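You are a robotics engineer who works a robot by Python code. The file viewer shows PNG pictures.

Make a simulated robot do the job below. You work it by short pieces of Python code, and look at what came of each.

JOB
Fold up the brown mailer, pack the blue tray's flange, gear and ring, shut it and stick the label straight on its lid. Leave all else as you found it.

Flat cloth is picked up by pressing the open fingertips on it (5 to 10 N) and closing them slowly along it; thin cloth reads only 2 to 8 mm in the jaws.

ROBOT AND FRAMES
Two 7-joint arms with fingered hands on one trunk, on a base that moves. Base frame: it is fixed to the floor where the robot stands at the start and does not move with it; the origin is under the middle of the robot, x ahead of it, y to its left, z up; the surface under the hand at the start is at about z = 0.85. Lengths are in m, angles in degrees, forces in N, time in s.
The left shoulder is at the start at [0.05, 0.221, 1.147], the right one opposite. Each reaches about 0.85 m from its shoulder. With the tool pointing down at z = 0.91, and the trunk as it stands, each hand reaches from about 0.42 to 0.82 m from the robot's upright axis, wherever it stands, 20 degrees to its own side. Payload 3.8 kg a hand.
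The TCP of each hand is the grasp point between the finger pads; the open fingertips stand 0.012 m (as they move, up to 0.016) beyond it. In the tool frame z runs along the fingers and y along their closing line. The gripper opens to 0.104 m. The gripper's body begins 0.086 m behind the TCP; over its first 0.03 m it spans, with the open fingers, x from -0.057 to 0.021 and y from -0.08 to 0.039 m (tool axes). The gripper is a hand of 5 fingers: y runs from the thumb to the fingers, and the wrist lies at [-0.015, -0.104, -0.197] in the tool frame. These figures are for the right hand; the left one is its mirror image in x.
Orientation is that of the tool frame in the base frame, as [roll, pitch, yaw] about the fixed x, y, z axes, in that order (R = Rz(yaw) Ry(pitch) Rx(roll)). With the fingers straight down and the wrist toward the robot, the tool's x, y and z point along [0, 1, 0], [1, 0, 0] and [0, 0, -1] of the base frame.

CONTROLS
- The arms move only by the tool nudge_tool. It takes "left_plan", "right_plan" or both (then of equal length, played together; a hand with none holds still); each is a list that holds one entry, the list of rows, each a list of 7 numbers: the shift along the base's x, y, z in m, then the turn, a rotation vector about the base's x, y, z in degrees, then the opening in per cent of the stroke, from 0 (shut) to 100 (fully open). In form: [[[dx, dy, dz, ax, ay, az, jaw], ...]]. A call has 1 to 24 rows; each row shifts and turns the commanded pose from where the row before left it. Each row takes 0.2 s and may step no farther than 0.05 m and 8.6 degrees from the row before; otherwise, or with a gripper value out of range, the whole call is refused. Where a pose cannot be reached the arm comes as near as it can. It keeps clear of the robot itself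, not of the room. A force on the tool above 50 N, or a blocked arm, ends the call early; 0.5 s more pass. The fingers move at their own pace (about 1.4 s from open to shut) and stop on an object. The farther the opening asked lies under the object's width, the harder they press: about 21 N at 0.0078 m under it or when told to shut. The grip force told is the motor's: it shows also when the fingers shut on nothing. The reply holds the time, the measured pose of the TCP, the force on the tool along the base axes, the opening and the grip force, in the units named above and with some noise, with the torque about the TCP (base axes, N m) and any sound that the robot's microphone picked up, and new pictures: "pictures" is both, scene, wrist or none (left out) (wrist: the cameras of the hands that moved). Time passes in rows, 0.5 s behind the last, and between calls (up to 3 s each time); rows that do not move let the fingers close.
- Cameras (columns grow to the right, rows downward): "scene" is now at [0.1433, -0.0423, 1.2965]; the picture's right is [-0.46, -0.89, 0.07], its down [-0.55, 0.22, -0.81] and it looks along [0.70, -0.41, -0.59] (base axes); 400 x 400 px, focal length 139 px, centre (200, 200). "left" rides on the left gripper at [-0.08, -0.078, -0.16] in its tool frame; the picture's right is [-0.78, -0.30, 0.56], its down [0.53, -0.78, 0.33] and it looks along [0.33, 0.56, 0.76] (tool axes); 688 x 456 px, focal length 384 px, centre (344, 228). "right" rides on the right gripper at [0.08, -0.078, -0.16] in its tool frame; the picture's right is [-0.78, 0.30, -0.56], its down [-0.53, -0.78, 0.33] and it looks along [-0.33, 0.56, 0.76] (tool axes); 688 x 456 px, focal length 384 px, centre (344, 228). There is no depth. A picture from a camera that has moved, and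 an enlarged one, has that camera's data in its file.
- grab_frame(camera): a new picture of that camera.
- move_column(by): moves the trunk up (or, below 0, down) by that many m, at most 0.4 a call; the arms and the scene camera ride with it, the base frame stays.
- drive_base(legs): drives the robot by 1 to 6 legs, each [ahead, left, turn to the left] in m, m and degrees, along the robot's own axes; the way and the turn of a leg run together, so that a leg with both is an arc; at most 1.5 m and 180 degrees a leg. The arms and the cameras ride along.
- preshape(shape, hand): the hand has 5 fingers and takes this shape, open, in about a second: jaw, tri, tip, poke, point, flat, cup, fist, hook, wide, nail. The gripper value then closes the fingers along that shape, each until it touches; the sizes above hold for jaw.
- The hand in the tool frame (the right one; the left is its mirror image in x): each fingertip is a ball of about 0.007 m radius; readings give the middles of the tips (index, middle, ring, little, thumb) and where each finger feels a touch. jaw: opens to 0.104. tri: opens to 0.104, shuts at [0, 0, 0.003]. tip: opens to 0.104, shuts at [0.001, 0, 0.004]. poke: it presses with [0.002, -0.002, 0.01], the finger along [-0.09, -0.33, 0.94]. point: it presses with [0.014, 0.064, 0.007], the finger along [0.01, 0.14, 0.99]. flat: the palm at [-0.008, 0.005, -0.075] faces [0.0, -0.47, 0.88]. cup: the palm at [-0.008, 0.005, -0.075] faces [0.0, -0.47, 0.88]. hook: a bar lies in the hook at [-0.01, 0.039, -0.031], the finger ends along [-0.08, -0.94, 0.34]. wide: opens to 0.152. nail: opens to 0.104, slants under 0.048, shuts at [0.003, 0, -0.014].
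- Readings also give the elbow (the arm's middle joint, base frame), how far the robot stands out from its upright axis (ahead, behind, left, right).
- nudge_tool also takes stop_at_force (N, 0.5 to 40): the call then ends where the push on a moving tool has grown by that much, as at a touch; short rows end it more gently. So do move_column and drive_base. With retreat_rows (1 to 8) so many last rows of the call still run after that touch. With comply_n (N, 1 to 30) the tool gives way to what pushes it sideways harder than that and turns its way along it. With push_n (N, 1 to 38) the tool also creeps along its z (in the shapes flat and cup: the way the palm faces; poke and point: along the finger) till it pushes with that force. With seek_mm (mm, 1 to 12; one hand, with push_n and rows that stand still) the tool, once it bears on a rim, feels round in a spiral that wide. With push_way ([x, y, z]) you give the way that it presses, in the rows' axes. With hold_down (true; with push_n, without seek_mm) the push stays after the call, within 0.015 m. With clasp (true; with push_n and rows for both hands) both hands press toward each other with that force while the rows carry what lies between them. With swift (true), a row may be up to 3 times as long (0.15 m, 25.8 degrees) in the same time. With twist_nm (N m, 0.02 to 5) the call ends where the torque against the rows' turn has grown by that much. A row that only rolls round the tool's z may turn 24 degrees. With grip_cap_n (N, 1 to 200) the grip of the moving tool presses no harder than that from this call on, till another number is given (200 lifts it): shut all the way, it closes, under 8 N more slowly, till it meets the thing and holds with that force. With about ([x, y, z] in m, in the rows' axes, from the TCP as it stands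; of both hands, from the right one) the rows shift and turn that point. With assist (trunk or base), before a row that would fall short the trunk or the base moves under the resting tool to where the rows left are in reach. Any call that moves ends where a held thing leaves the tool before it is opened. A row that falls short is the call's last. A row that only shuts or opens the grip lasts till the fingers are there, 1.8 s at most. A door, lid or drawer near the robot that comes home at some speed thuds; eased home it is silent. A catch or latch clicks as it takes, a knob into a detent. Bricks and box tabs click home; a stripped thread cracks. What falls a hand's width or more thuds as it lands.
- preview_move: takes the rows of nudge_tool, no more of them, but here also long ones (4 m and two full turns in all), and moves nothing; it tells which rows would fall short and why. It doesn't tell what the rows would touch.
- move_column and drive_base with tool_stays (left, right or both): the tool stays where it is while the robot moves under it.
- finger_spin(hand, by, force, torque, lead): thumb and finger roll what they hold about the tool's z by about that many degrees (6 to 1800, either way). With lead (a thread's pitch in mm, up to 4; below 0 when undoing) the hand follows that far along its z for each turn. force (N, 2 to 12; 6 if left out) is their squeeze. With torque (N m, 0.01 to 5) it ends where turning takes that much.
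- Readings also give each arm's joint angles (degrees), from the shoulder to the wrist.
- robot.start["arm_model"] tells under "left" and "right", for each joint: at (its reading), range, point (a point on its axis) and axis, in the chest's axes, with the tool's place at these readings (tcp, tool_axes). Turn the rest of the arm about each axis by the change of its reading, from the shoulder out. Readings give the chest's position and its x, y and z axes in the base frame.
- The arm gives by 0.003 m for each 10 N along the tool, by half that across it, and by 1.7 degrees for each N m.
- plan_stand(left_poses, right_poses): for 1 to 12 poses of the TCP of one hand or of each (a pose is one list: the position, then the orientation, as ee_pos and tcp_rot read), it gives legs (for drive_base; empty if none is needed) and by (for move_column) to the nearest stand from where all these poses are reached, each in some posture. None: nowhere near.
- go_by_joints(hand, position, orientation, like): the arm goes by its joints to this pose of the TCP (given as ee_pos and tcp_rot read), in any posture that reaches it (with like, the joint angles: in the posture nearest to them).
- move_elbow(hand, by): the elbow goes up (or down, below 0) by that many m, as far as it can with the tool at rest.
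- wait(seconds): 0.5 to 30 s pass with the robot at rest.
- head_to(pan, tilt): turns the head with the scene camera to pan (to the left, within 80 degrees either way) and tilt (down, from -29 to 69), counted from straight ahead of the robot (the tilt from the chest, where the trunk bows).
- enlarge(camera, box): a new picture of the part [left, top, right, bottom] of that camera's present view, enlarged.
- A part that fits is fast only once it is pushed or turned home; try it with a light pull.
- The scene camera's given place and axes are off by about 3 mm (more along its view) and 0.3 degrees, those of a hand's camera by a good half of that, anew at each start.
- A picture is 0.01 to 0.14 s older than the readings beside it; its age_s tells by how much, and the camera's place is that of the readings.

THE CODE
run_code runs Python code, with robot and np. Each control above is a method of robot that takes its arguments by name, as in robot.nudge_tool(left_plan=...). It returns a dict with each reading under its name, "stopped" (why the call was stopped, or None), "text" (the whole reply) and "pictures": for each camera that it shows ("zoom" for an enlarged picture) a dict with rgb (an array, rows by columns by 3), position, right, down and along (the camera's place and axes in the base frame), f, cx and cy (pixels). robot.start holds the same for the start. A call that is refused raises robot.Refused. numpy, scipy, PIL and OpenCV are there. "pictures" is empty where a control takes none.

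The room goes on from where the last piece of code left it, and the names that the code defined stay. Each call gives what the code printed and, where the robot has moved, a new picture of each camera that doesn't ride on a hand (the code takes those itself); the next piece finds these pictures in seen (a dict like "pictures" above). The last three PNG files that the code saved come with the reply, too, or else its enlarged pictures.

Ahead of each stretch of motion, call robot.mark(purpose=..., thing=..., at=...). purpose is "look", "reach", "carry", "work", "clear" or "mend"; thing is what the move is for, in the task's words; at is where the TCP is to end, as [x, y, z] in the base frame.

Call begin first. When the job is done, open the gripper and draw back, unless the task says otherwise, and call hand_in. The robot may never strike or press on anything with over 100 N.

Request:
begin()

```text
The code runs in /workdir/runs/start0.
time: 0.0
left_ee_pos: [0.5593, 0.0608, 0.99]
left_tcp_rot: [-179.9, 0.0, 90.0]
left_contact_force: [0.2, 0.1, 0.4]
left_wrist_torque: [-0.03, -0.01, -0.04]
left_grip_width: 0.1036
left_grasp_force: 0.1
left_shape: jaw
left_fingertips: [[-0.0061, 0.0578, 0.0032], [0.0114, 0.0593, 0.0037], [0.0283, 0.0603, 0.0], [0.0432, 0.0573, -0.0188], [-0.0004, -0.0593, 0.0019]]
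left_joint angles: [53.4, 5.0, -28.2, 103.4, 8.8, -108.3, 30.3]
left_elbow: [0.2745, 0.2322, 0.9601]
right_ee_pos: [0.4202, -0.3491, 1.0643]
right_tcp_rot: [-180.0, -0.1, 89.9]
right_contact_force: [0.6, -0.4, 0.1]
right_wrist_torque: [0.03, -0.02, 0.02]
right_grip_width: 0.1036
right_grasp_force: 0.1
right_shape: jaw
right_fingertips: [[0.0056, 0.0576, 0.0027], [-0.0116, 0.0586, 0.004], [-0.0282, 0.0587, -0.0005], [-0.0427, 0.0566, -0.0187], [-0.0004, -0.0589, 0.002]]
right_joint angles: [46.7, 109.7, -23.2, 128.8, 93.1, -61.3, 33.8]
right_elbow: [0.0202, -0.5014, 1.2296]
trunk travel left (down, up): [-0.225, 0.231]
robot x, y, heading: [0.0039, 0.0001, -0.2]
stands out: [0.635, 0.316, 0.3, 0.575]
chest position: [0.0115, 0.0, 1.1526]
chest axes: [[0.99, 0.0, -0.141], [0.0, 1.0, 0.0001], [0.141, -0.0001, 0.99]]
head pan, tilt: [-27.6, 28.9]
at 0 s; pictures: scene
```

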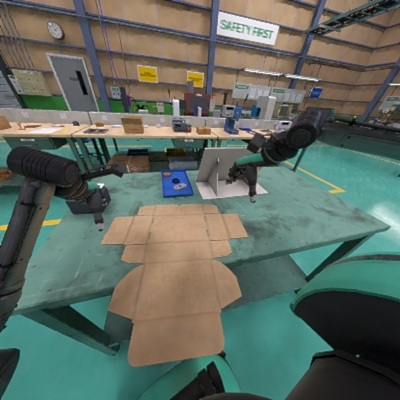

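```python
import json
print({k:(v if k not in('pictures','text') else '...') for k,v in robot.start.items()})
from PIL import Image
def save(p,name,scale=1):
    im=Image.fromarray(np.asarray(p['rgb']).astype('uint8'))
    if scale!=1: im=im.resize((int(im.width*scale),int(im.height*scale)),Image.LANCZOS)
    im.save(name); 
    print(name, im.size, {k:np.round(v,4).tolist() for k,v in p.items() if k!='rgb'})
r=robot.enlarge(camera='scene',box=[80,170,280,370]); z1=r['pictures']['zoom']; save(z1,'z1.png')
r=robot.enlarge(camera='scene',box=[140,125,280,225]); z2=r['pictures']['zoom']; save(z2,'z2.png')
r=robot.enlarge(camera='scene',box=[40,140,160,260]); z3=r['pictures']['zoom']; save(z3,'z3.png')
```

```text
{'stopped': None, 'text': '...', 'time': 0.0, 'left_ee_pos': [0.5593, 0.0608, 0.99], 'left_tcp_rot': [-179.9, 0.0, 90.0], 'left_contact_force': [0.2, 0.1, 0.4], 'left_wrist_torque': [-0.03, -0.01, -0.04], 'left_grip_width': 0.1036, 'left_grasp_force': 0.1, 'left_shape': 'jaw', 'left_fingertips': [[-0.0061, 0.0578, 0.0032], [0.0114, 0.0593, 0.0037], [0.0283, 0.0603, 0.0], [0.0432, 0.0573, -0.0188], [-0.0004, -0.0593, 0.0019]], 'left_joint angles': [53.4, 5.0, -28.2, 103.4, 8.8, -108.3, 30.3], 'left_elbow': [0.2745, 0.2322, 0.9601], 'right_ee_pos': [0.4202, -0.3491, 1.0643], 'right_tcp_rot': [-180.0, -0.1, 89.9], 'right_contact_force': [0.6, -0.4, 0.1], 'right_wrist_torque': [0.03, -0.02, 0.02], 'right_grip_width': 0.1036, 'right_grasp_force': 0.1, 'right_shape': 'jaw', 'right_fingertips': [[0.0056, 0.0576, 0.0027], [-0.0116, 0.0586, 0.004], [-0.0282, 0.0587, -0.0005], [-0.0427, 0.0566, -0.0187], [-0.0004, -0.0589, 0.002]], 'right_joint angles': [46.7, 109.7, -23.2, 128.8, 93.1, -61.3, 33.8], 'right_elbow': [0.0202, -0.5014, 1.2296], 'trunk travel left (down, up)':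 [-0.225, 0.231], 'robot x, y, heading': [0.0039, 0.0001, -0.2], 'stands out': [0.635, 0.316, 0.3, 0.575], 'chest position': [0.0115, 0.0, 1.1526], 'chest axes': [[0.99, 0.0, -0.141], [0.0, 1.0, 0.0001], [0.141, -0.0001, 0.99]], 'head pan, tilt': [-27.6, 28.9], 'pictures': '...', 'arm_model': {'left': {'at': [53.42, 5.05, -28.22, 103.4, 8.78, -108.26, 30.27], 'range': [[-66.0, 170.0], [-23.0, 147.0], [-147.0, 147.0], [2.0, 144.0], [-164.0, 164.0], [-115.0, 115.0], [-172.0, 172.0]], 'point': [[0.0397, 0.1522, 0.0002], [0.0397, 0.2212, 0.0002], [0.1098, 0.2289, -0.0518], [0.2899, 0.2329, -0.1529], [0.3543, 0.182, -0.0811], [0.434, 0.0753, 0.0977], [0.473, 0.0753, 0.0589]], 'axis': [[0.0, -1.0, 0.0001], [0.5958, 0.0001, 0.8032], [-0.8, -0.0879, 0.5935], [-0.2195, -0.8777, -0.4259], [-0.3577, 0.4786, -0.8019], [-0.3555, -0.8638, -0.357], [-0.7079, -0.0005, 0.7063]], 'slides': [False, False, False, False, False, False, False], 'tcp': [0.5651, 0.0604, -0.0829], 'tool_axes': [[-0.0006, 1.0, 0.0001], [0.9901, 0.0006, 0.1403], [0.1403, 0.0002, -0.9901]]}, 'right': {'at': [46.69, 109.74, -23.16, 128.84, 93.07, -61.33, 33.76], 'range': [[-66.0, 170.0], [-23.0, 147.0], [-147.0, 147.0], [2.0, 144.0], [-164.0, 164.0], [-115.0, 115.0], [-172.0, 172.0]], 'point': [[0.0397, -0.152, 0.0002], [0.0397, -0.221, 0.0003], [0.0182, -0.3034, 0.0206], [-0.0055, -0.4998, 0.0802], [0.0953, -0.4728, 0.112], [0.286, -0.3642, 0.1517], [0.325, -0.3643, 0.1129]], 'axis': [[0.0, -1.0, 0.0001], [-0.6858, -0.0001, -0.7278], [-0.2459, -0.9412, 0.2318], [-0.3602, 0.3107, 0.8796], [0.8551, 0.4868, 0.1782], [0.3916, -0.8318, 0.3933], [0.7083, -0.0003, -0.7059]], 'slides': [False, False, False, False, False, False, False], 'tcp': [0.4172, -0.3493, -0.0289], 'tool_axes': [[0.0008, 1.0, 0.0004], [0.99, -0.0009, 0.1409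], [0.1409, 0.0003, -0.99]]}}}
z1.png (400, 400) {'position': [0.1433, -0.0423, 1.2965], 'right': [-0.4594, -0.8858, 0.0654], 'down': [-0.5469, 0.2241, -0.8067], 'along': [0.6999, -0.4063, -0.5874], 'f': 278.0, 'cx': 240.0, 'cy': 60.0, 'age_s': 0.042}
z2.png (400, 400) {'position': [0.1433, -0.0423, 1.2965], 'right': [-0.4594, -0.8858, 0.0654], 'down': [-0.5469, 0.2241, -0.8067], 'along': [0.6999, -0.4063, -0.5874], 'f': 397.2, 'cx': 171.4, 'cy': 271.4, 'age_s': 0.042}
z3.png (400, 400) {'position': [0.1433, -0.0423, 1.2965], 'right': [-0.4594, -0.8858, 0.0654], 'down': [-0.5469, 0.2241, -0.8067], 'along': [0.6999, -0.4063, -0.5874], 'f': 463.3, 'cx': 533.3, 'cy': 200.0, 'age_s': 0.042}
at 0 s; pictures: z1.png, z2.png, z3.png
```

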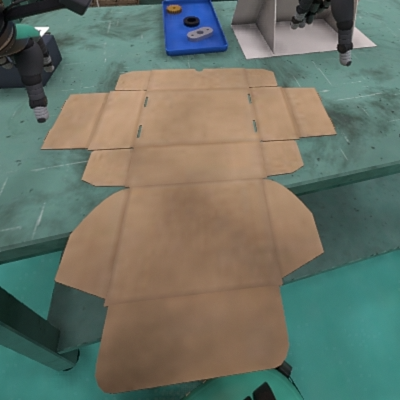

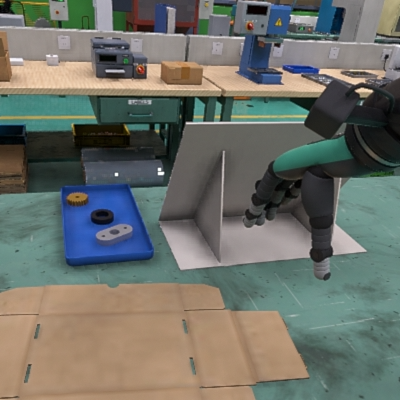

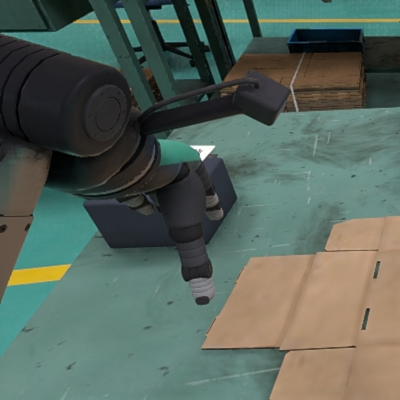

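```python
r=robot.grab_frame(camera='left'); L0=r['pictures']['left']; save(L0,'L0.png',1.5)
r=robot.grab_frame(camera='right'); R0=r['pictures']['right']; save(R0,'R0.png',1.5)
print(r['text'])
import inspect
print([a for a in dir(robot) if not a.startswith('_')])
```

```text
L0.png (1032, 684) {'position': [0.4825, -0.0199, 1.1504], 'right': [-0.2949, -0.7764, -0.5571], 'down': [-0.7782, 0.5334, -0.3313], 'along': [0.5544, 0.3358, -0.7615], 'f': 383.9, 'cx': 344.0, 'cy': 228.0, 'age_s': 0.021}
R0.png (1032, 684) {'position': [0.3418, -0.2693, 1.2244], 'right': [0.2941, -0.7759, 0.558], 'down': [-0.7783, -0.5333, -0.3314], 'along': [0.5547, -0.3368, -0.7608], 'f': 383.9, 'cx': 344.0, 'cy': 228.0, 'age_s': 0.046}
taken
['Refused', 'start']
at 0 s; pictures: L0.png, R0.png
```

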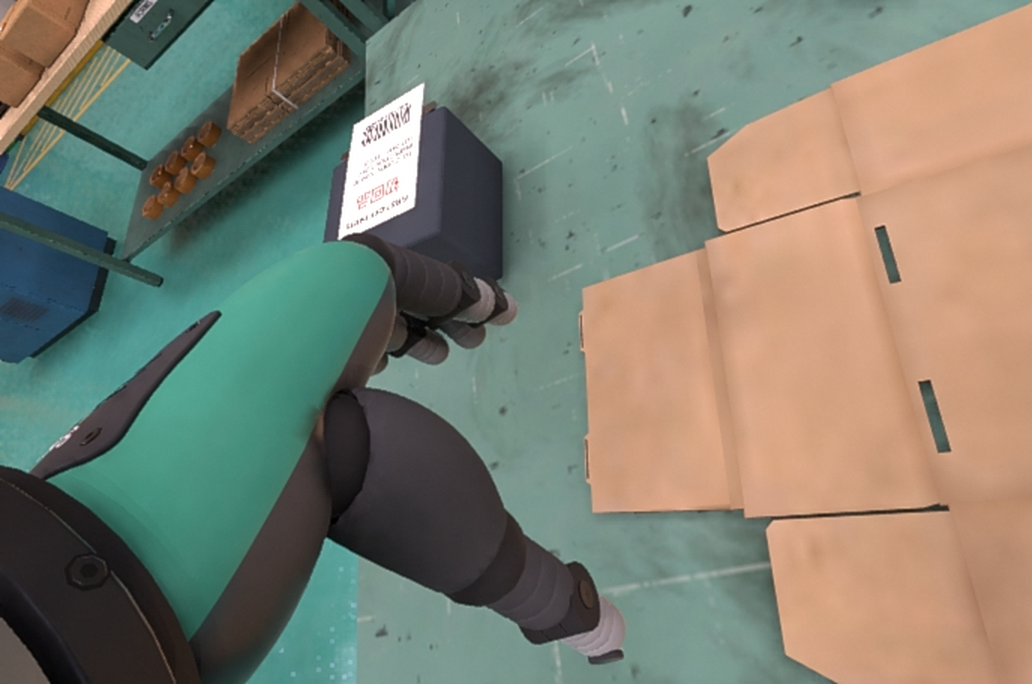

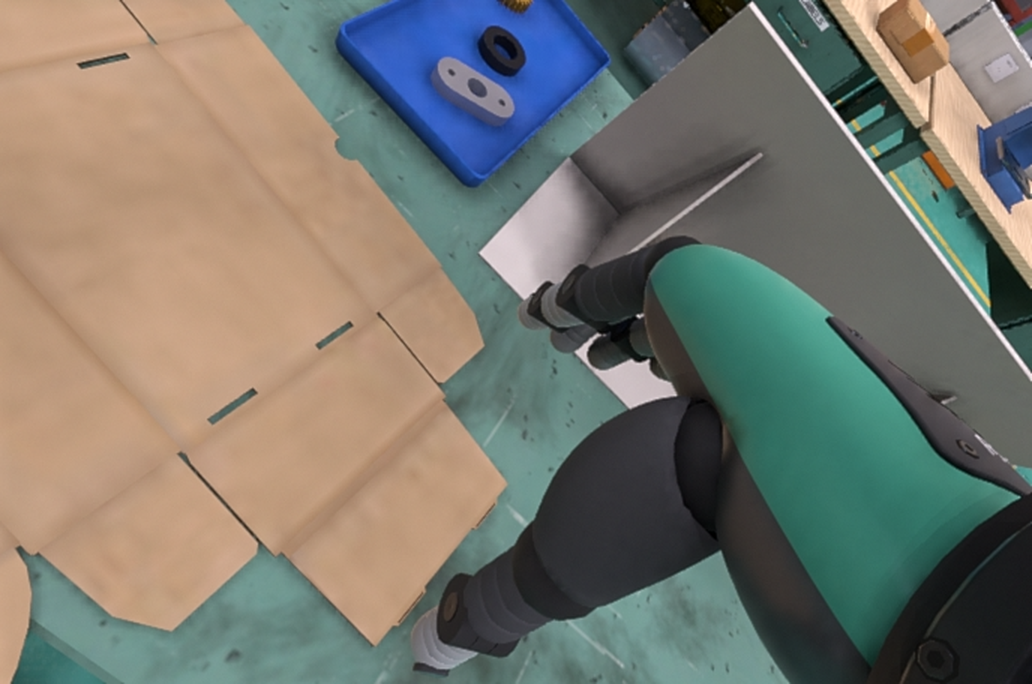

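```python
import cv2
def cam(p):
    return (np.array(p['position'],float),np.array(p['right'],float),np.array(p['down'],float),np.array(p['along'],float),p['f'],p['cx'],p['cy'])
def proj(p,P):
    o,r,d,a,f,cx,cy=cam(p); v=np.asarray(P,float)-o
    z=v@a
    return np.stack([cx+f*(v@r)/z,cy+f*(v@d)/z],-1)
def ray(p,u,v):
    o,r,d,a,f,cx,cy=cam(p); w=a+r*(u-cx)/f+d*(v-cy)/f
    return o,w/np.linalg.norm(w)
def hit(p,u,v,z=0.85):
    o,w=ray(p,u,v); return o+w*(z-o[2])/w[2]
def tri(obs):
    A=np.zeros((3,3));b=np.zeros(3)
    for p,u,v in obs:
        o,w=ray(p,u,v); M=np.eye(3)-np.outer(w,w); A+=M;b+=M@o
    X=np.linalg.solve(A,b)
    return X,[float(np.linalg.norm((np.eye(3)-np.outer(ray(p,u,v)[1],ray(p,u,v)[1]))@(X-ray(p,u,v)[0]))) for p,u,v in obs]
def tiles(camera,box,size=67):
    out=[]
    l,t,rr,b=box
    nx=max(1,int(np.ceil((rr-l)/(size-4))));ny=max(1,int(np.ceil((b-t)/(size-4))))
    for y in np.linspace(t,b-size,ny):
        for x in np.linspace(l,rr-size,nx):
            r=robot.enlarge(camera=camera,box=[int(x),int(y),int(x)+size,int(y)+size]); out.append(r['pictures']['zoom'])
    return out
def ortho(ps,xr,yr,z,res=0.001,grid=True,frame=None):
    # picture: up = +x, left = +y
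    xs=np.arange(xr[1],xr[0],-res); ys=np.arange(yr[1],yr[0],-res)
    X,Y=np.meshgrid(xs,ys,indexing='ij'); P=np.stack([X,Y,np.full_like(X,z)],-1)
    if frame is not None:
        P=P@frame[1].T+frame[0]
    out=np.zeros(X.shape+(3,),np.uint8); best=np.full(X.shape,-1.0)
    for p in ps:
        uv=proj(p,P); im=np.asarray(p['rgb']).astype('uint8'); h,w=im.shape[:2]
        front=((P-cam(p)[0])@cam(p)[3])>0
        m=np.minimum(np.minimum(uv[...,0],w-uv[...,0]),np.minimum(uv[...,1],h-uv[...,1])); m[~front]=-5
        wr=cv2.remap(im,(uv[...,0]-0.5).astype('float32'),(uv[...,1]-0.5).astype('float32'),cv2.INTER_CUBIC)
        s=(m>best)&(m>0); out[s]=wr[s]; best[s]=m[s]
    if grid:
        st=0.05 if grid is True else grid
        for x in np.arange(np.ceil(xr[0]/st)*st,xr[1],st):
            rr=int(round((xr[1]-x)/res)); cv2.line(out,(0,rr),(10,rr),(255,255,0),1); cv2.putText(out,'%.2f'%x,(12,rr+4),0,0.35,(255,255,0),1)
            for y in np.arange(np.ceil(yr[0]/st)*st,yr[1],st):
                c=int(round((yr[1]-y)/res)); cv2.drawMarker(out,(c,rr),(255,0,0),cv2.MARKER_CROSS,5,1)
        for y in np.arange(np.ceil(yr[0]/st)*st,yr[1],st):
            c=int(round((yr[1]-y)/res)); cv2.putText(out,'%.2f'%y,(c-15,12),0,0.35,(255,255,0),1)
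    return out
T0=tiles('scene',[10,130,330,380])
print(len(T0))
o=ortho(T0,(0.05,1.05),(-0.7,0.35),0.852); Image.fromarray(o).save('o.png')
o=ortho([R0,L0],(0.05,1.05),(-0.7,0.35),0.852); Image.fromarray(o).save('o2.png')
```

```text
24
at 0 s; pictures: o.png, o2.png
```

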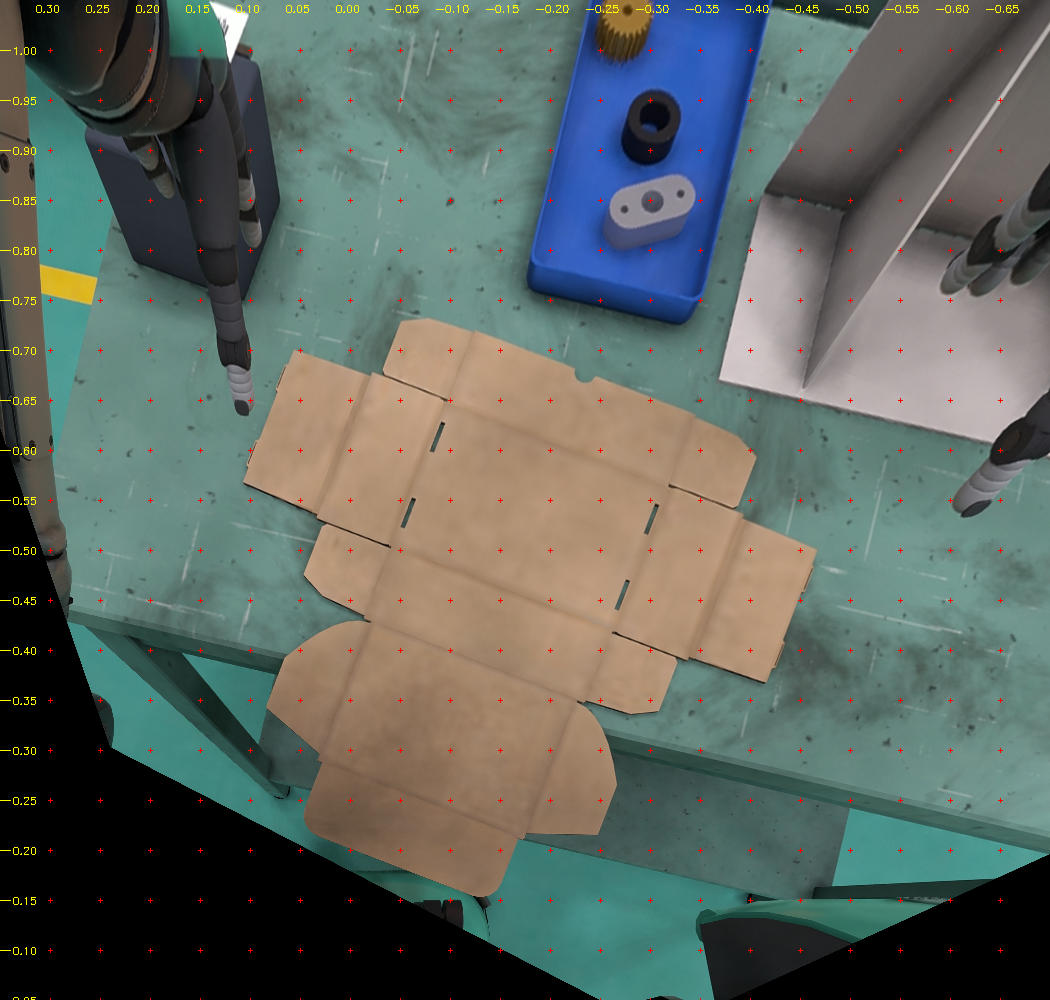

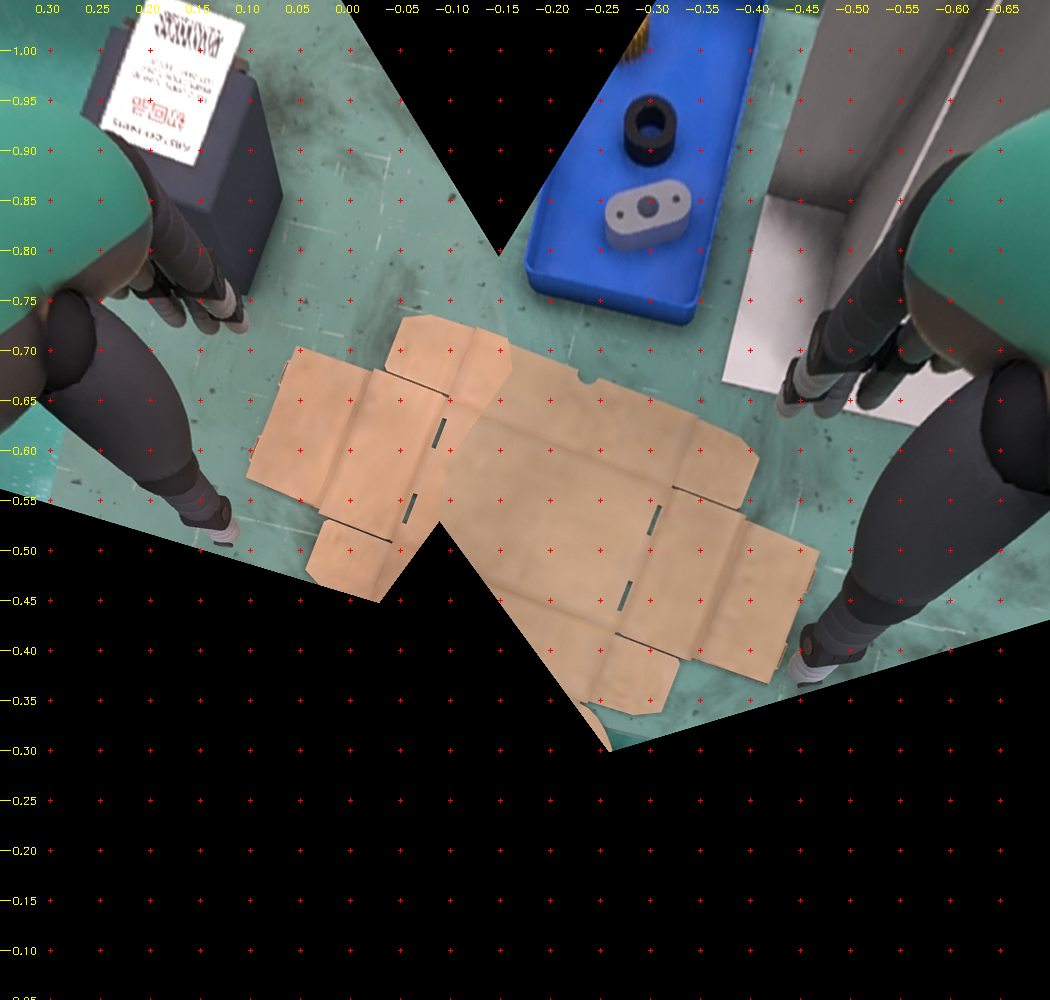

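```python
from scipy.spatial.transform import Rotation as Rot
def Rz(d): return Rot.from_euler('z',d,degrees=True).as_matrix()
BO=np.array([0.535,-0.1805,0.0]); BA=-21.0
o=ortho(T0,(-0.42,0.2),(-0.32,0.32),0.852,res=0.0005,frame=(BO,Rz(BA))); Image.fromarray(o).save('o.png')
TL=tiles('left',[340,0,688,456],size=200); TR=tiles('right',[0,0,400,456],size=200)
print(TL[0]['rgb'].shape)
o=ortho(TL,(-0.2,0.2),(0.0,0.32),0.852,res=0.0004,frame=(BO,Rz(BA)))
o2=ortho(TR,(-0.2,0.2),(-0.32,0.1),0.852,res=0.0004,frame=(BO,Rz(BA))); Image.fromarray(np.hstack([o,o2])).save('o2.png')
```

```text
(456, 688, 3)
at 0 s; pictures: o.png, o2.png
```

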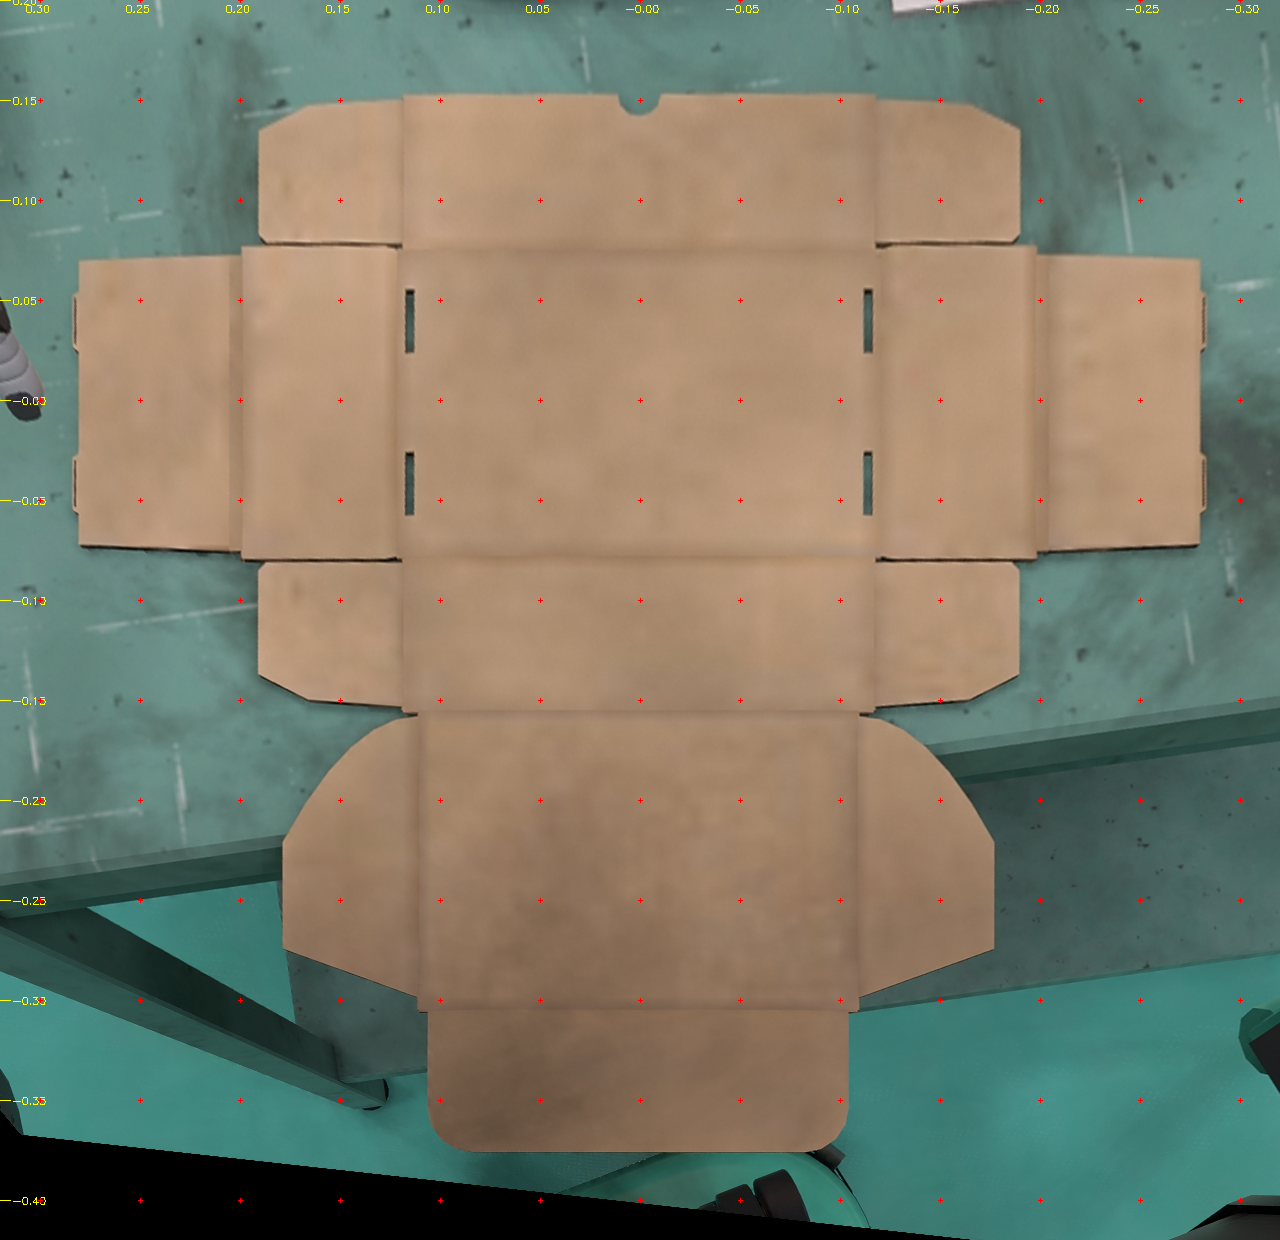

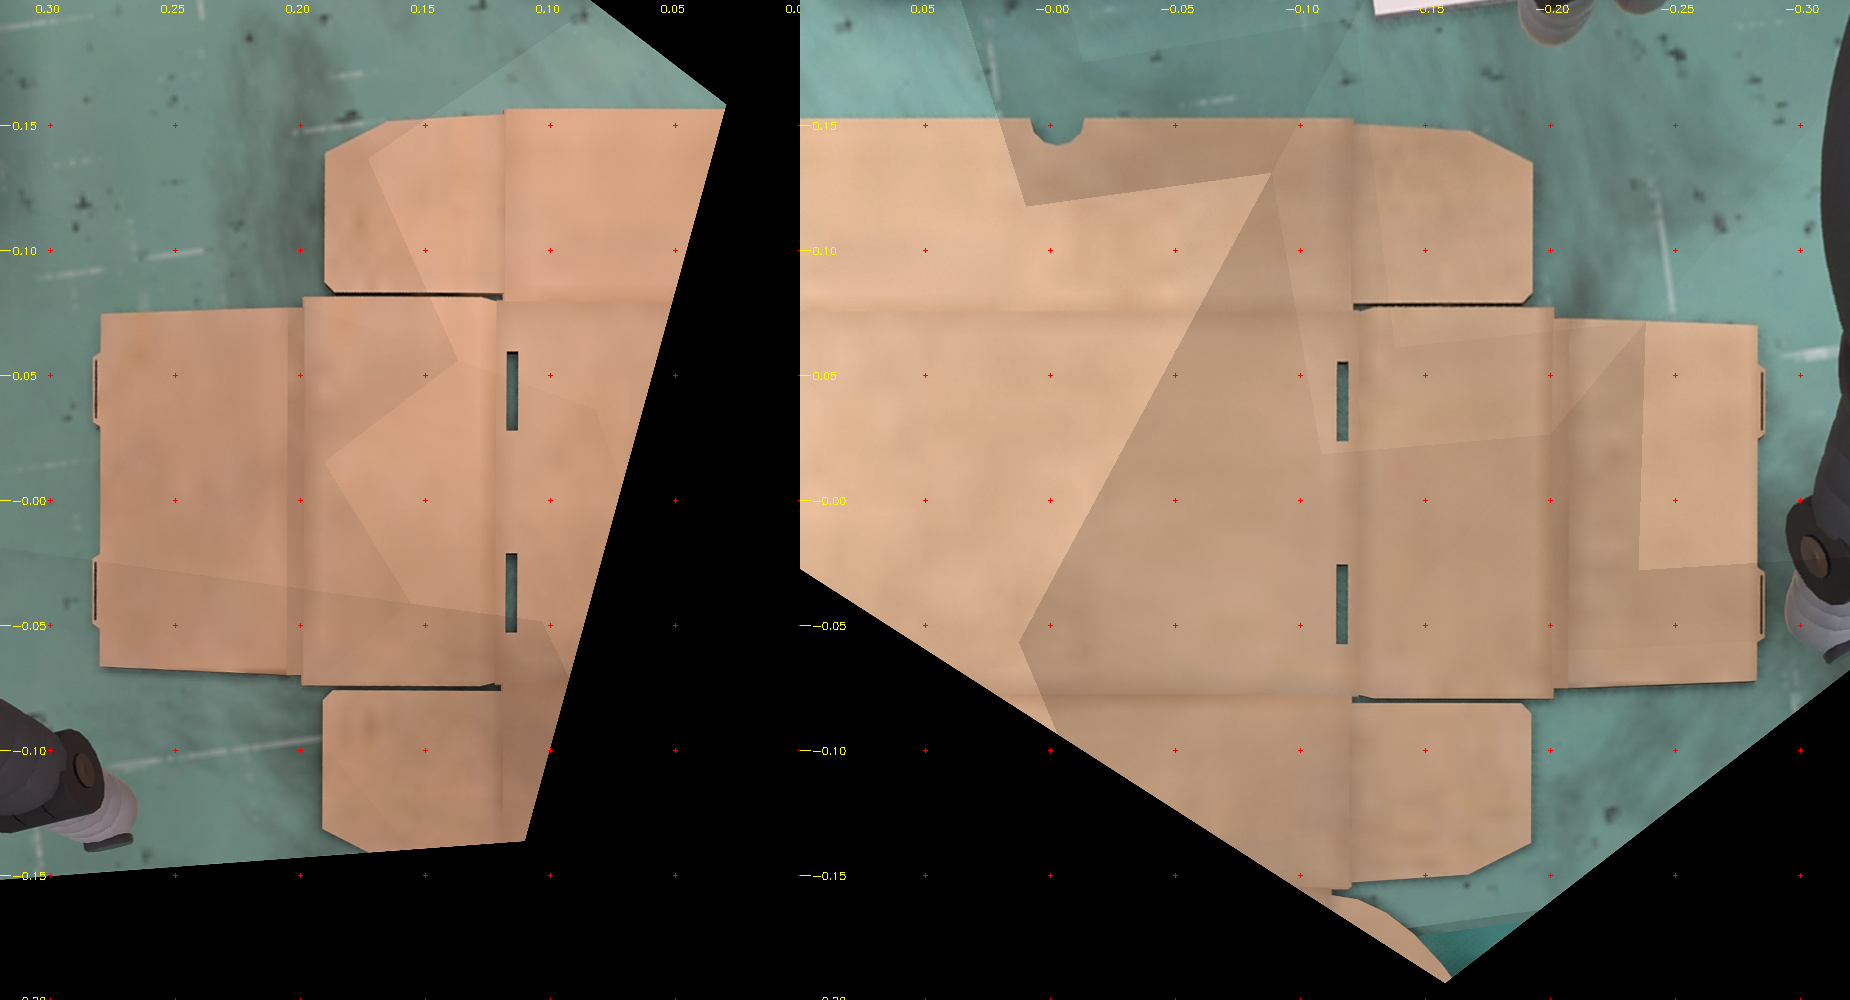

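```python
def B(u,v,z=0.852): return BO+Rz(BA)@np.array([u,v,0])+np.array([0,0,z])
def zoomat(camera,P,size,ref):
    uv=proj(ref,P); h,w=ref['rgb'].shape[:2]; sw=size; sh=size*h/w
    l=int(np.clip(uv[0]-sw/2,0,w-sw)); t=int(np.clip(uv[1]-sh/2,0,h-sh))
    return robot.enlarge(camera=camera,box=[l,t,int(l+sw),int(t+sh)])['pictures']['zoom']
S0=robot.grab_frame(camera='scene')['pictures']['scene']
a=zoomat('left',B(-0.07,0.25),115,L0); b=zoomat('left',B(0.0,0.30),150,L0)
c=zoomat('right',B(-0.06,-0.26),115,R0); d=zoomat('left',B(-0.10,0.18),150,L0)
Image.fromarray(np.vstack([np.hstack([a['rgb'],b['rgb']]),np.hstack([c['rgb'],d['rgb']])]).astype('uint8')).save('o.png')
a=zoomat('left',np.array([0.74,0.12,0.93]),220,L0); b=zoomat('right',np.array([0.87,-0.29,0.86]),200,R0)
Image.fromarray(np.hstack([a['rgb'],b['rgb']]).astype('uint8')).save('o2.png')
LBL0=a; TRAY0=b
```

```text
at 0 s; pictures: o.png, o2.png
```

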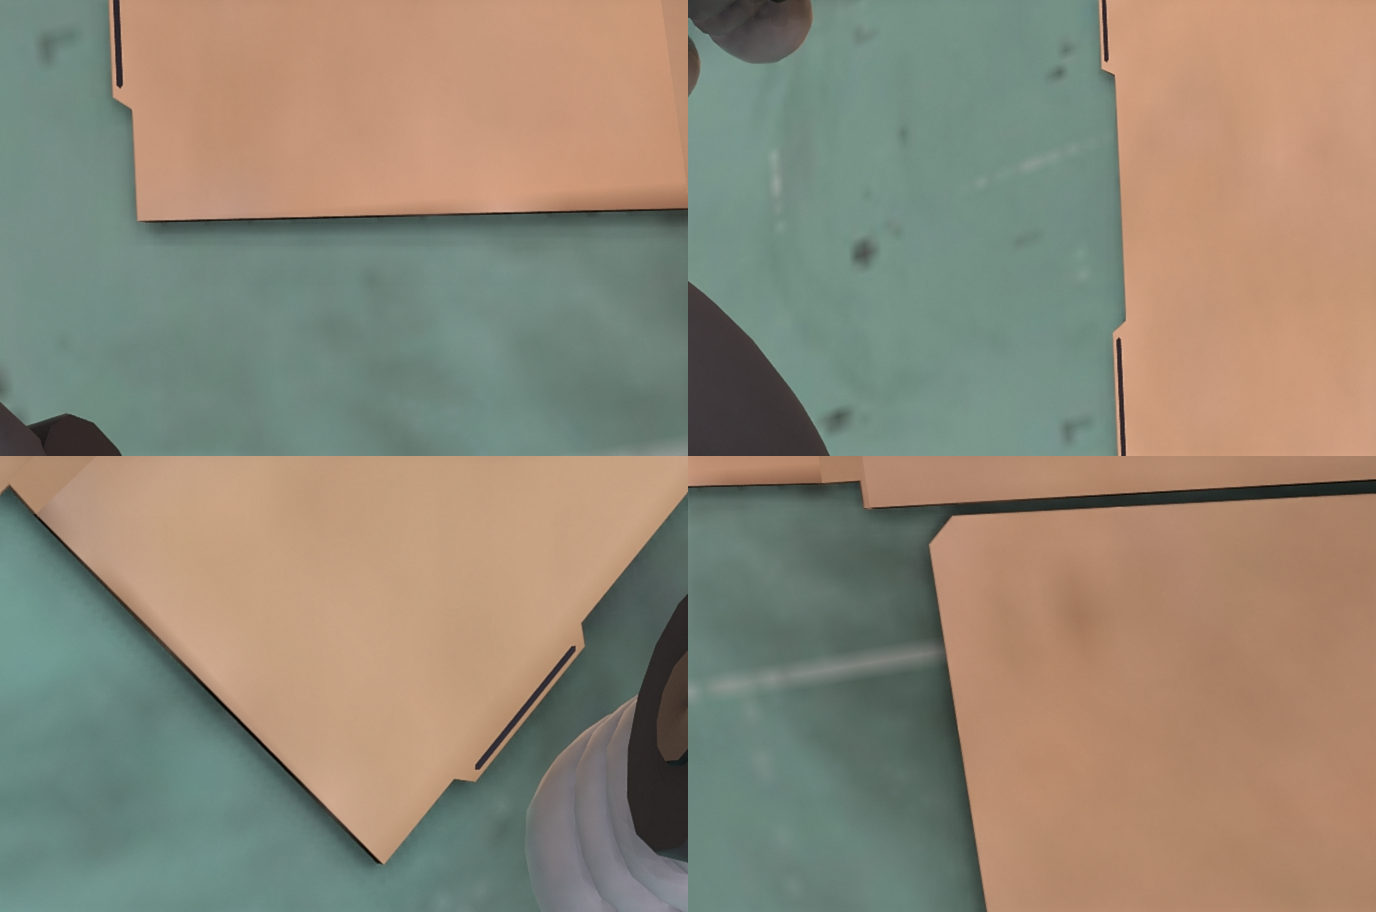

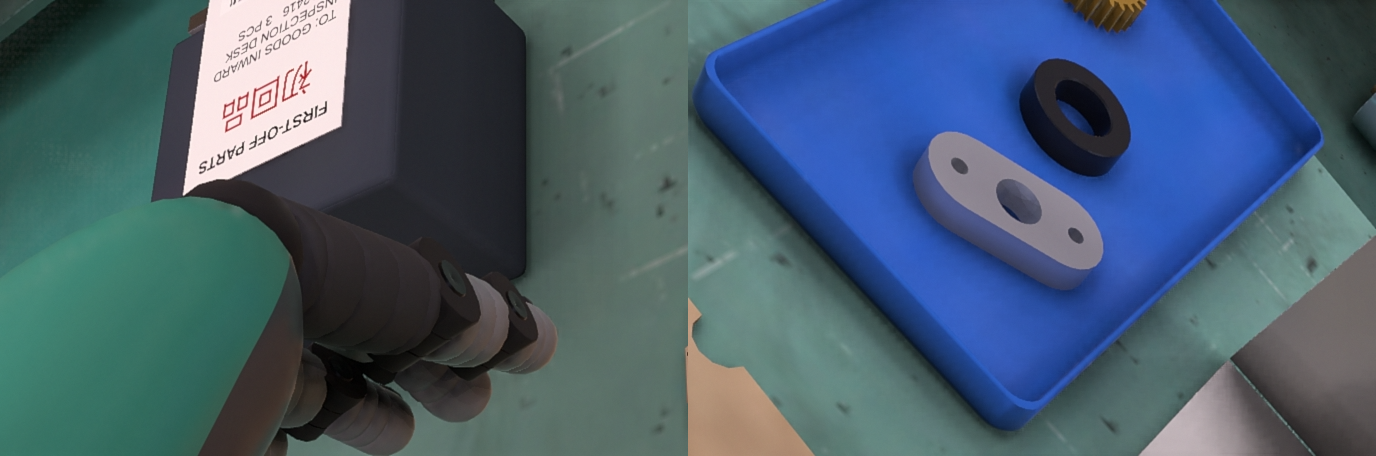

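```python
F=(BO,Rz(BA))
def pair(ps1,ps2,ur,vr,z=0.85,res=0.0002):
    a=ortho(ps1,ur,vr,z,res=res,frame=F,grid=0.02); b=ortho(ps2,ur,vr,z,res=res,frame=F,grid=0.02)
    return a,b
a,b=pair(T0,TL,(-0.12,0.17),(0.17,0.32),res=0.00025)
Image.fromarray(np.hstack([a,b])).save('o.png')
a,b=pair(T0,TR,(-0.12,0.17),(-0.32,-0.17),res=0.00025)
Image.fromarray(np.hstack([a,b])).save('o2.png')
```

```text
at 0 s; pictures: o.png, o2.png
```

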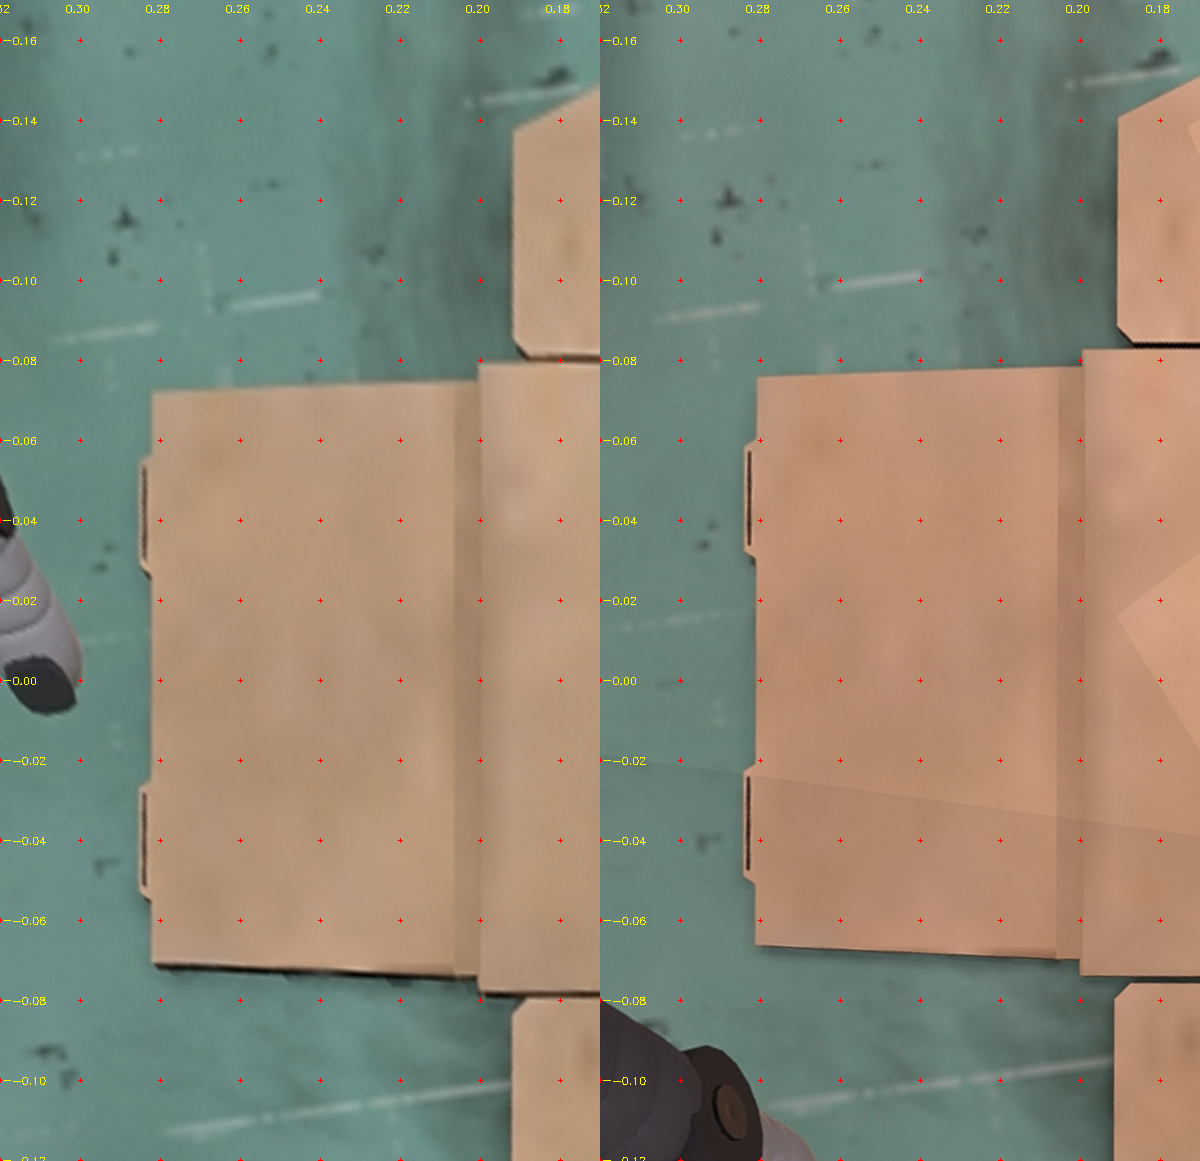

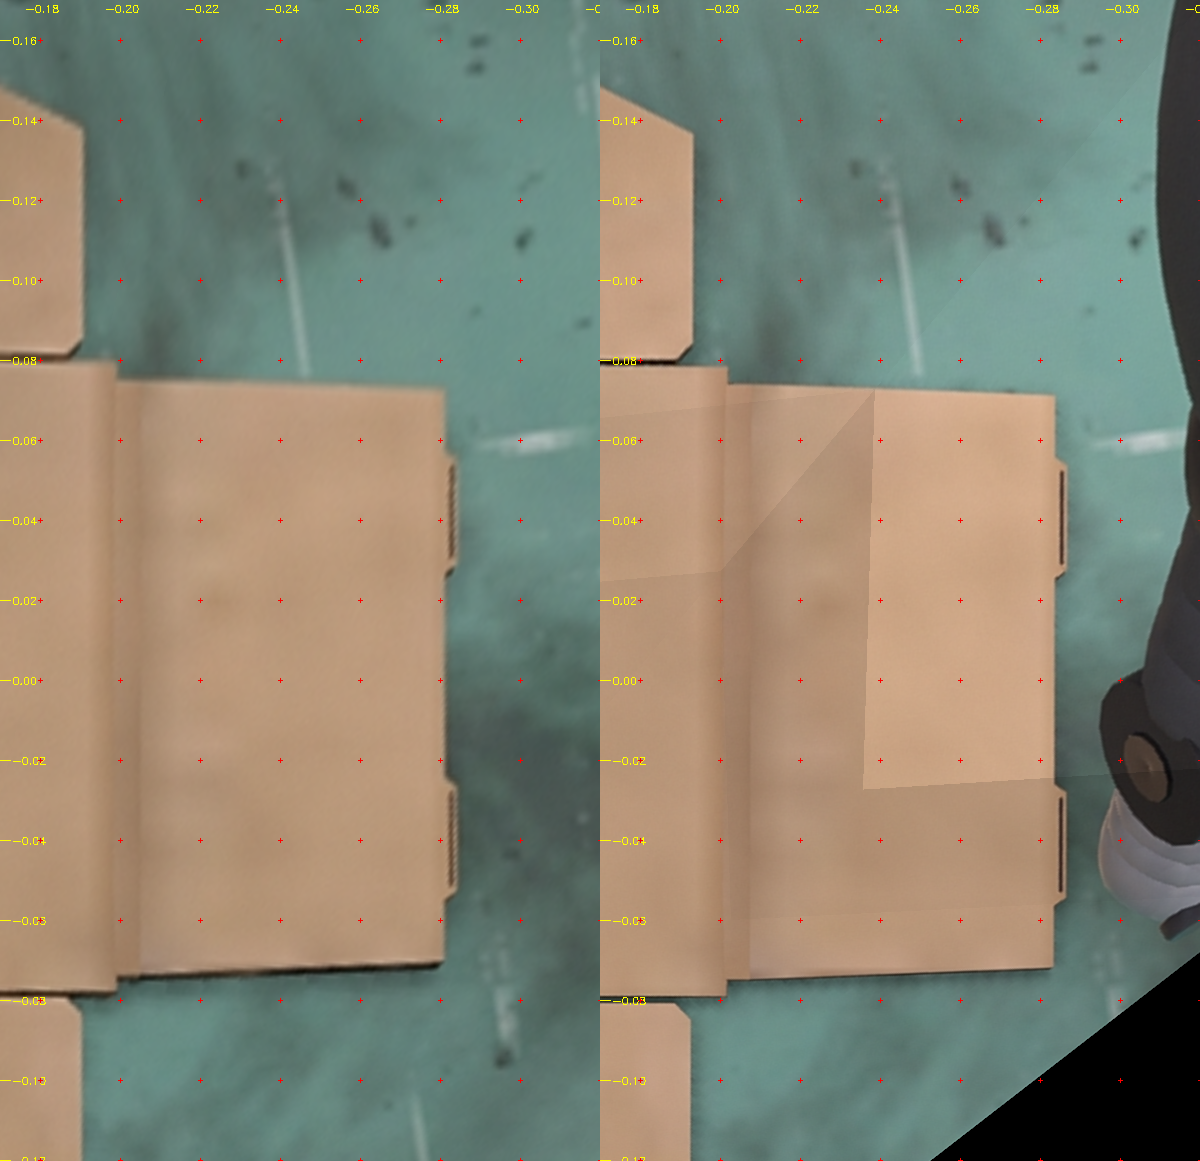

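```python
from scipy.optimize import least_squares
AM=robot.start['arm_model']
def rv(a): return Rot.from_rotvec(a).as_matrix()
def eul(R): return Rot.from_matrix(R).as_euler('xyz',degrees=True)
def mat(e): return Rot.from_euler('xyz',e,degrees=True).as_matrix()
def Rx(d): return Rot.from_euler('x',d,degrees=True).as_matrix()
def Ry(d): return Rot.from_euler('y',d,degrees=True).as_matrix()
RD=np.array([[0,1,0],[1,0,0],[0,0,-1.]])
def fk(hand,q):
    m=AM[hand]; R=np.eye(3); t=np.zeros(3); pts=[]
    for i in range(7):
        p=np.array(m['point'][i]); a=np.array(m['axis'][i]); a=a/np.linalg.norm(a)
        pts.append(R@p+t)
        Ri=rv(a*np.radians(q[i]-m['at'][i])); t=R@(p-Ri@p)+t; R=R@Ri
    return R@np.array(m['tcp'])+t, R@np.array(m['tool_axes']).T, np.array(pts)
ST=dict(robot.start)
def chest(s=None):
    s=s or ST
    return np.array(s['chest position']),np.array(s['chest axes']).T
def ik(hand,P,R,q0=None,ch=None,w=0.0005):
    c,C=ch or chest(); Pc=C.T@(P-c); Rc=C.T@R
    rg=np.array(AM[hand]['range']); q0=np.array(ST[hand+'_joint angles'] if q0 is None else q0,float)
    q0=np.clip(q0,rg[:,0]+2.1,rg[:,1]-2.1)
    def f(q):
        p,r,_=fk(hand,q)
        return np.r_[(p-Pc)*10,Rot.from_matrix(r@Rc.T).as_rotvec()*2,w*np.radians(q-q0)*10]
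    s=least_squares(f,q0,bounds=(rg[:,0]+2,rg[:,1]-2),x_scale=30)
    p,r,pts=fk(hand,s.x)
    return s.x,np.linalg.norm(p-Pc),np.degrees(np.linalg.norm(Rot.from_matrix(r@Rc.T).as_rotvec())),pts@C.T+c
for h in('left','right'):
    p,r,pts=fk(h,ST[h+'_joint angles']); c,C=chest(); print(C@p+c,eul(C@r),(pts@C.T+c).round(3))
def pose(P,R): return [float(x) for x in P]+[float(x) for x in eul(R)]
RB=Rz(BA)
rp=[pose(B(0.135,-0.05,0.86),RB@Ry(10)@RD),pose(B(0,-0.26,0.86),RB@Rz(90)@Ry(-10)@RD),pose(B(0,-0.12,0.9),RB@Rz(90)@RD)]
lp=[pose(B(-0.02,0.07,0.86),RB@Rz(-45)@RD),pose(B(0,0.26,0.86),RB@Rz(-90)@Ry(-10)@RD),pose(B(0,0.12,0.9),RB@Rz(-90)@RD)]
r=robot.plan_stand(left_poses=lp,right_poses=rp); print(r['text'])
r=robot.plan_stand(right_poses=[pose([0.98,-0.27,0.87],RB@RD)]); print(r['text'])
r=robot.plan_stand(right_poses=[pose([0.98,-0.27,0.87],RB@Ry(-25)@RD)]); print(r['text'])
```

```text
[0.55900339 0.06008234 0.99075531] [-1.79897093e+02  4.38481572e-02  9.00330946e+01] [[0.051 0.152 1.147]
 [0.051 0.221 1.147]
 [0.113 0.229 1.086]
 [0.277 0.233 0.96 ]
 [0.351 0.182 1.022]
 [0.455 0.075 1.188]
 [0.488 0.075 1.144]]
[ 0.42061987 -0.34919766  1.06500902] [-1.79989284e+02 -1.34893065e-01  8.99067642e+01] [[ 0.051 -0.152  1.147]
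 [ 0.051 -0.221  1.147]
 [ 0.032 -0.303  1.17 ]
 [ 0.017 -0.5    1.233]
 [ 0.122 -0.473  1.25 ]
 [ 0.316 -0.364  1.262]
 [ 0.349 -0.364  1.218]]
legs: [[0.075, 0.0, 0.0], [0.0, 0.0, -15.0]]
by: 0.0
legs: [[0.9, 0.525, 0.0], [0.0, 0.0, -15.0]]
by: -0.1
legs: [[0.075, 0.15, 0.0], [0.0, 0.0, 30.0]]
by: -0.2
at 0 s; pictures: scene
```

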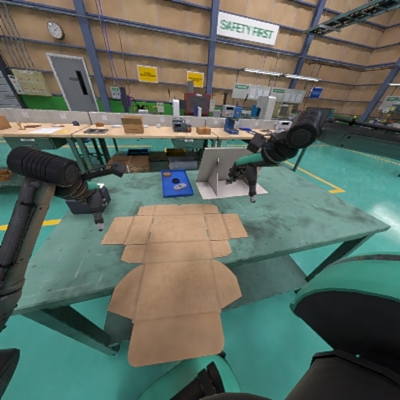

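```python
TS_tray=tiles('scene',[150,140,280,210])
TS_lab=tiles('scene',[55,165,125,232])
robot.mark(purpose='look',thing='brown mailer',at=[0.42,-0.35,1.06])
def upd(r):
    global ST
    for k,v in r.items():
        if k not in('pictures','text'): ST[k]=v
    return r
r=upd(robot.head_to(pan=0,tilt=42)); print(r['text'])
S1=r['pictures']['scene']
z=robot.enlarge(camera='scene',box=[100,200,300,400])['pictures']['zoom']; save(z,'z1.png',2)
save(S1,'z2.png',2)
```

```text
time: 1.3
left_ee_pos: [0.5592, 0.0608, 0.99]
left_tcp_rot: [-179.9, 0.0, 90.0]
left_contact_force: [0.3, 0.7, -0.9]
left_wrist_torque: [-0.03, 0.02, -0.01]
left_grip_width: 0.1036
left_grasp_force: 0.0
left_shape: jaw
left_fingertips: [[-0.0061, 0.0578, 0.0032], [0.0114, 0.0593, 0.0037], [0.0283, 0.0603, 0.0], [0.0432, 0.0573, -0.0188], [-0.0004, -0.0593, 0.0019]]
left_joint angles: [53.4, 5.0, -28.2, 103.4, 8.8, -108.3, 30.3]
left_elbow: [0.2745, 0.2322, 0.9601]
right_ee_pos: [0.4202, -0.3491, 1.0643]
right_tcp_rot: [-180.0, -0.1, 89.9]
right_contact_force: [-0.6, -0.3, 0.0]
right_wrist_torque: [0.02, 0.01, -0.03]
right_grip_width: 0.1036
right_grasp_force: 0.0
right_shape: jaw
right_fingertips: [[0.0056, 0.0576, 0.0027], [-0.0116, 0.0586, 0.004], [-0.0282, 0.0587, -0.0005], [-0.0427, 0.0566, -0.0187], [-0.0004, -0.0589, 0.002]]
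right_joint angles: [46.7, 109.7, -23.2, 128.8, 93.1, -61.3, 33.8]
right_elbow: [0.0202, -0.5014, 1.2296]
trunk travel left (down, up): [-0.225, 0.231]
robot x, y, heading: [0.0039, 0.0001, -0.2]
stands out: [0.635, 0.316, 0.3, 0.575]
chest position: [0.0115, 0.0, 1.1526]
chest axes: [[0.99, 0.0, -0.141], [0.0, 1.0, 0.0001], [0.141, -0.0001, 0.99]]
head pan, tilt: [-0.1, 42.1]
z1.png (800, 800) {'position': [0.1434, -0.0003, 1.2761], 'right': [-0.0013, -1.0, 0.0001], 'down': [-0.7679, 0.0009, -0.6406], 'along': [0.6406, -0.0009, -0.7679], 'f': 278.0, 'cx': 200.0, 'cy': 0.0, 'age_s': 0.023}
z2.png (800, 800) {'position': [0.1434, -0.0003, 1.2761], 'right': [-0.0013, -1.0, 0.0001], 'down': [-0.7679, 0.0009, -0.6406], 'along': [0.6406, -0.0009, -0.7679], 'f': 139.0, 'cx': 200.0, 'cy': 200.0, 'age_s': 0.023}
at 1 s; pictures: scene, z1.png, z2.png
```

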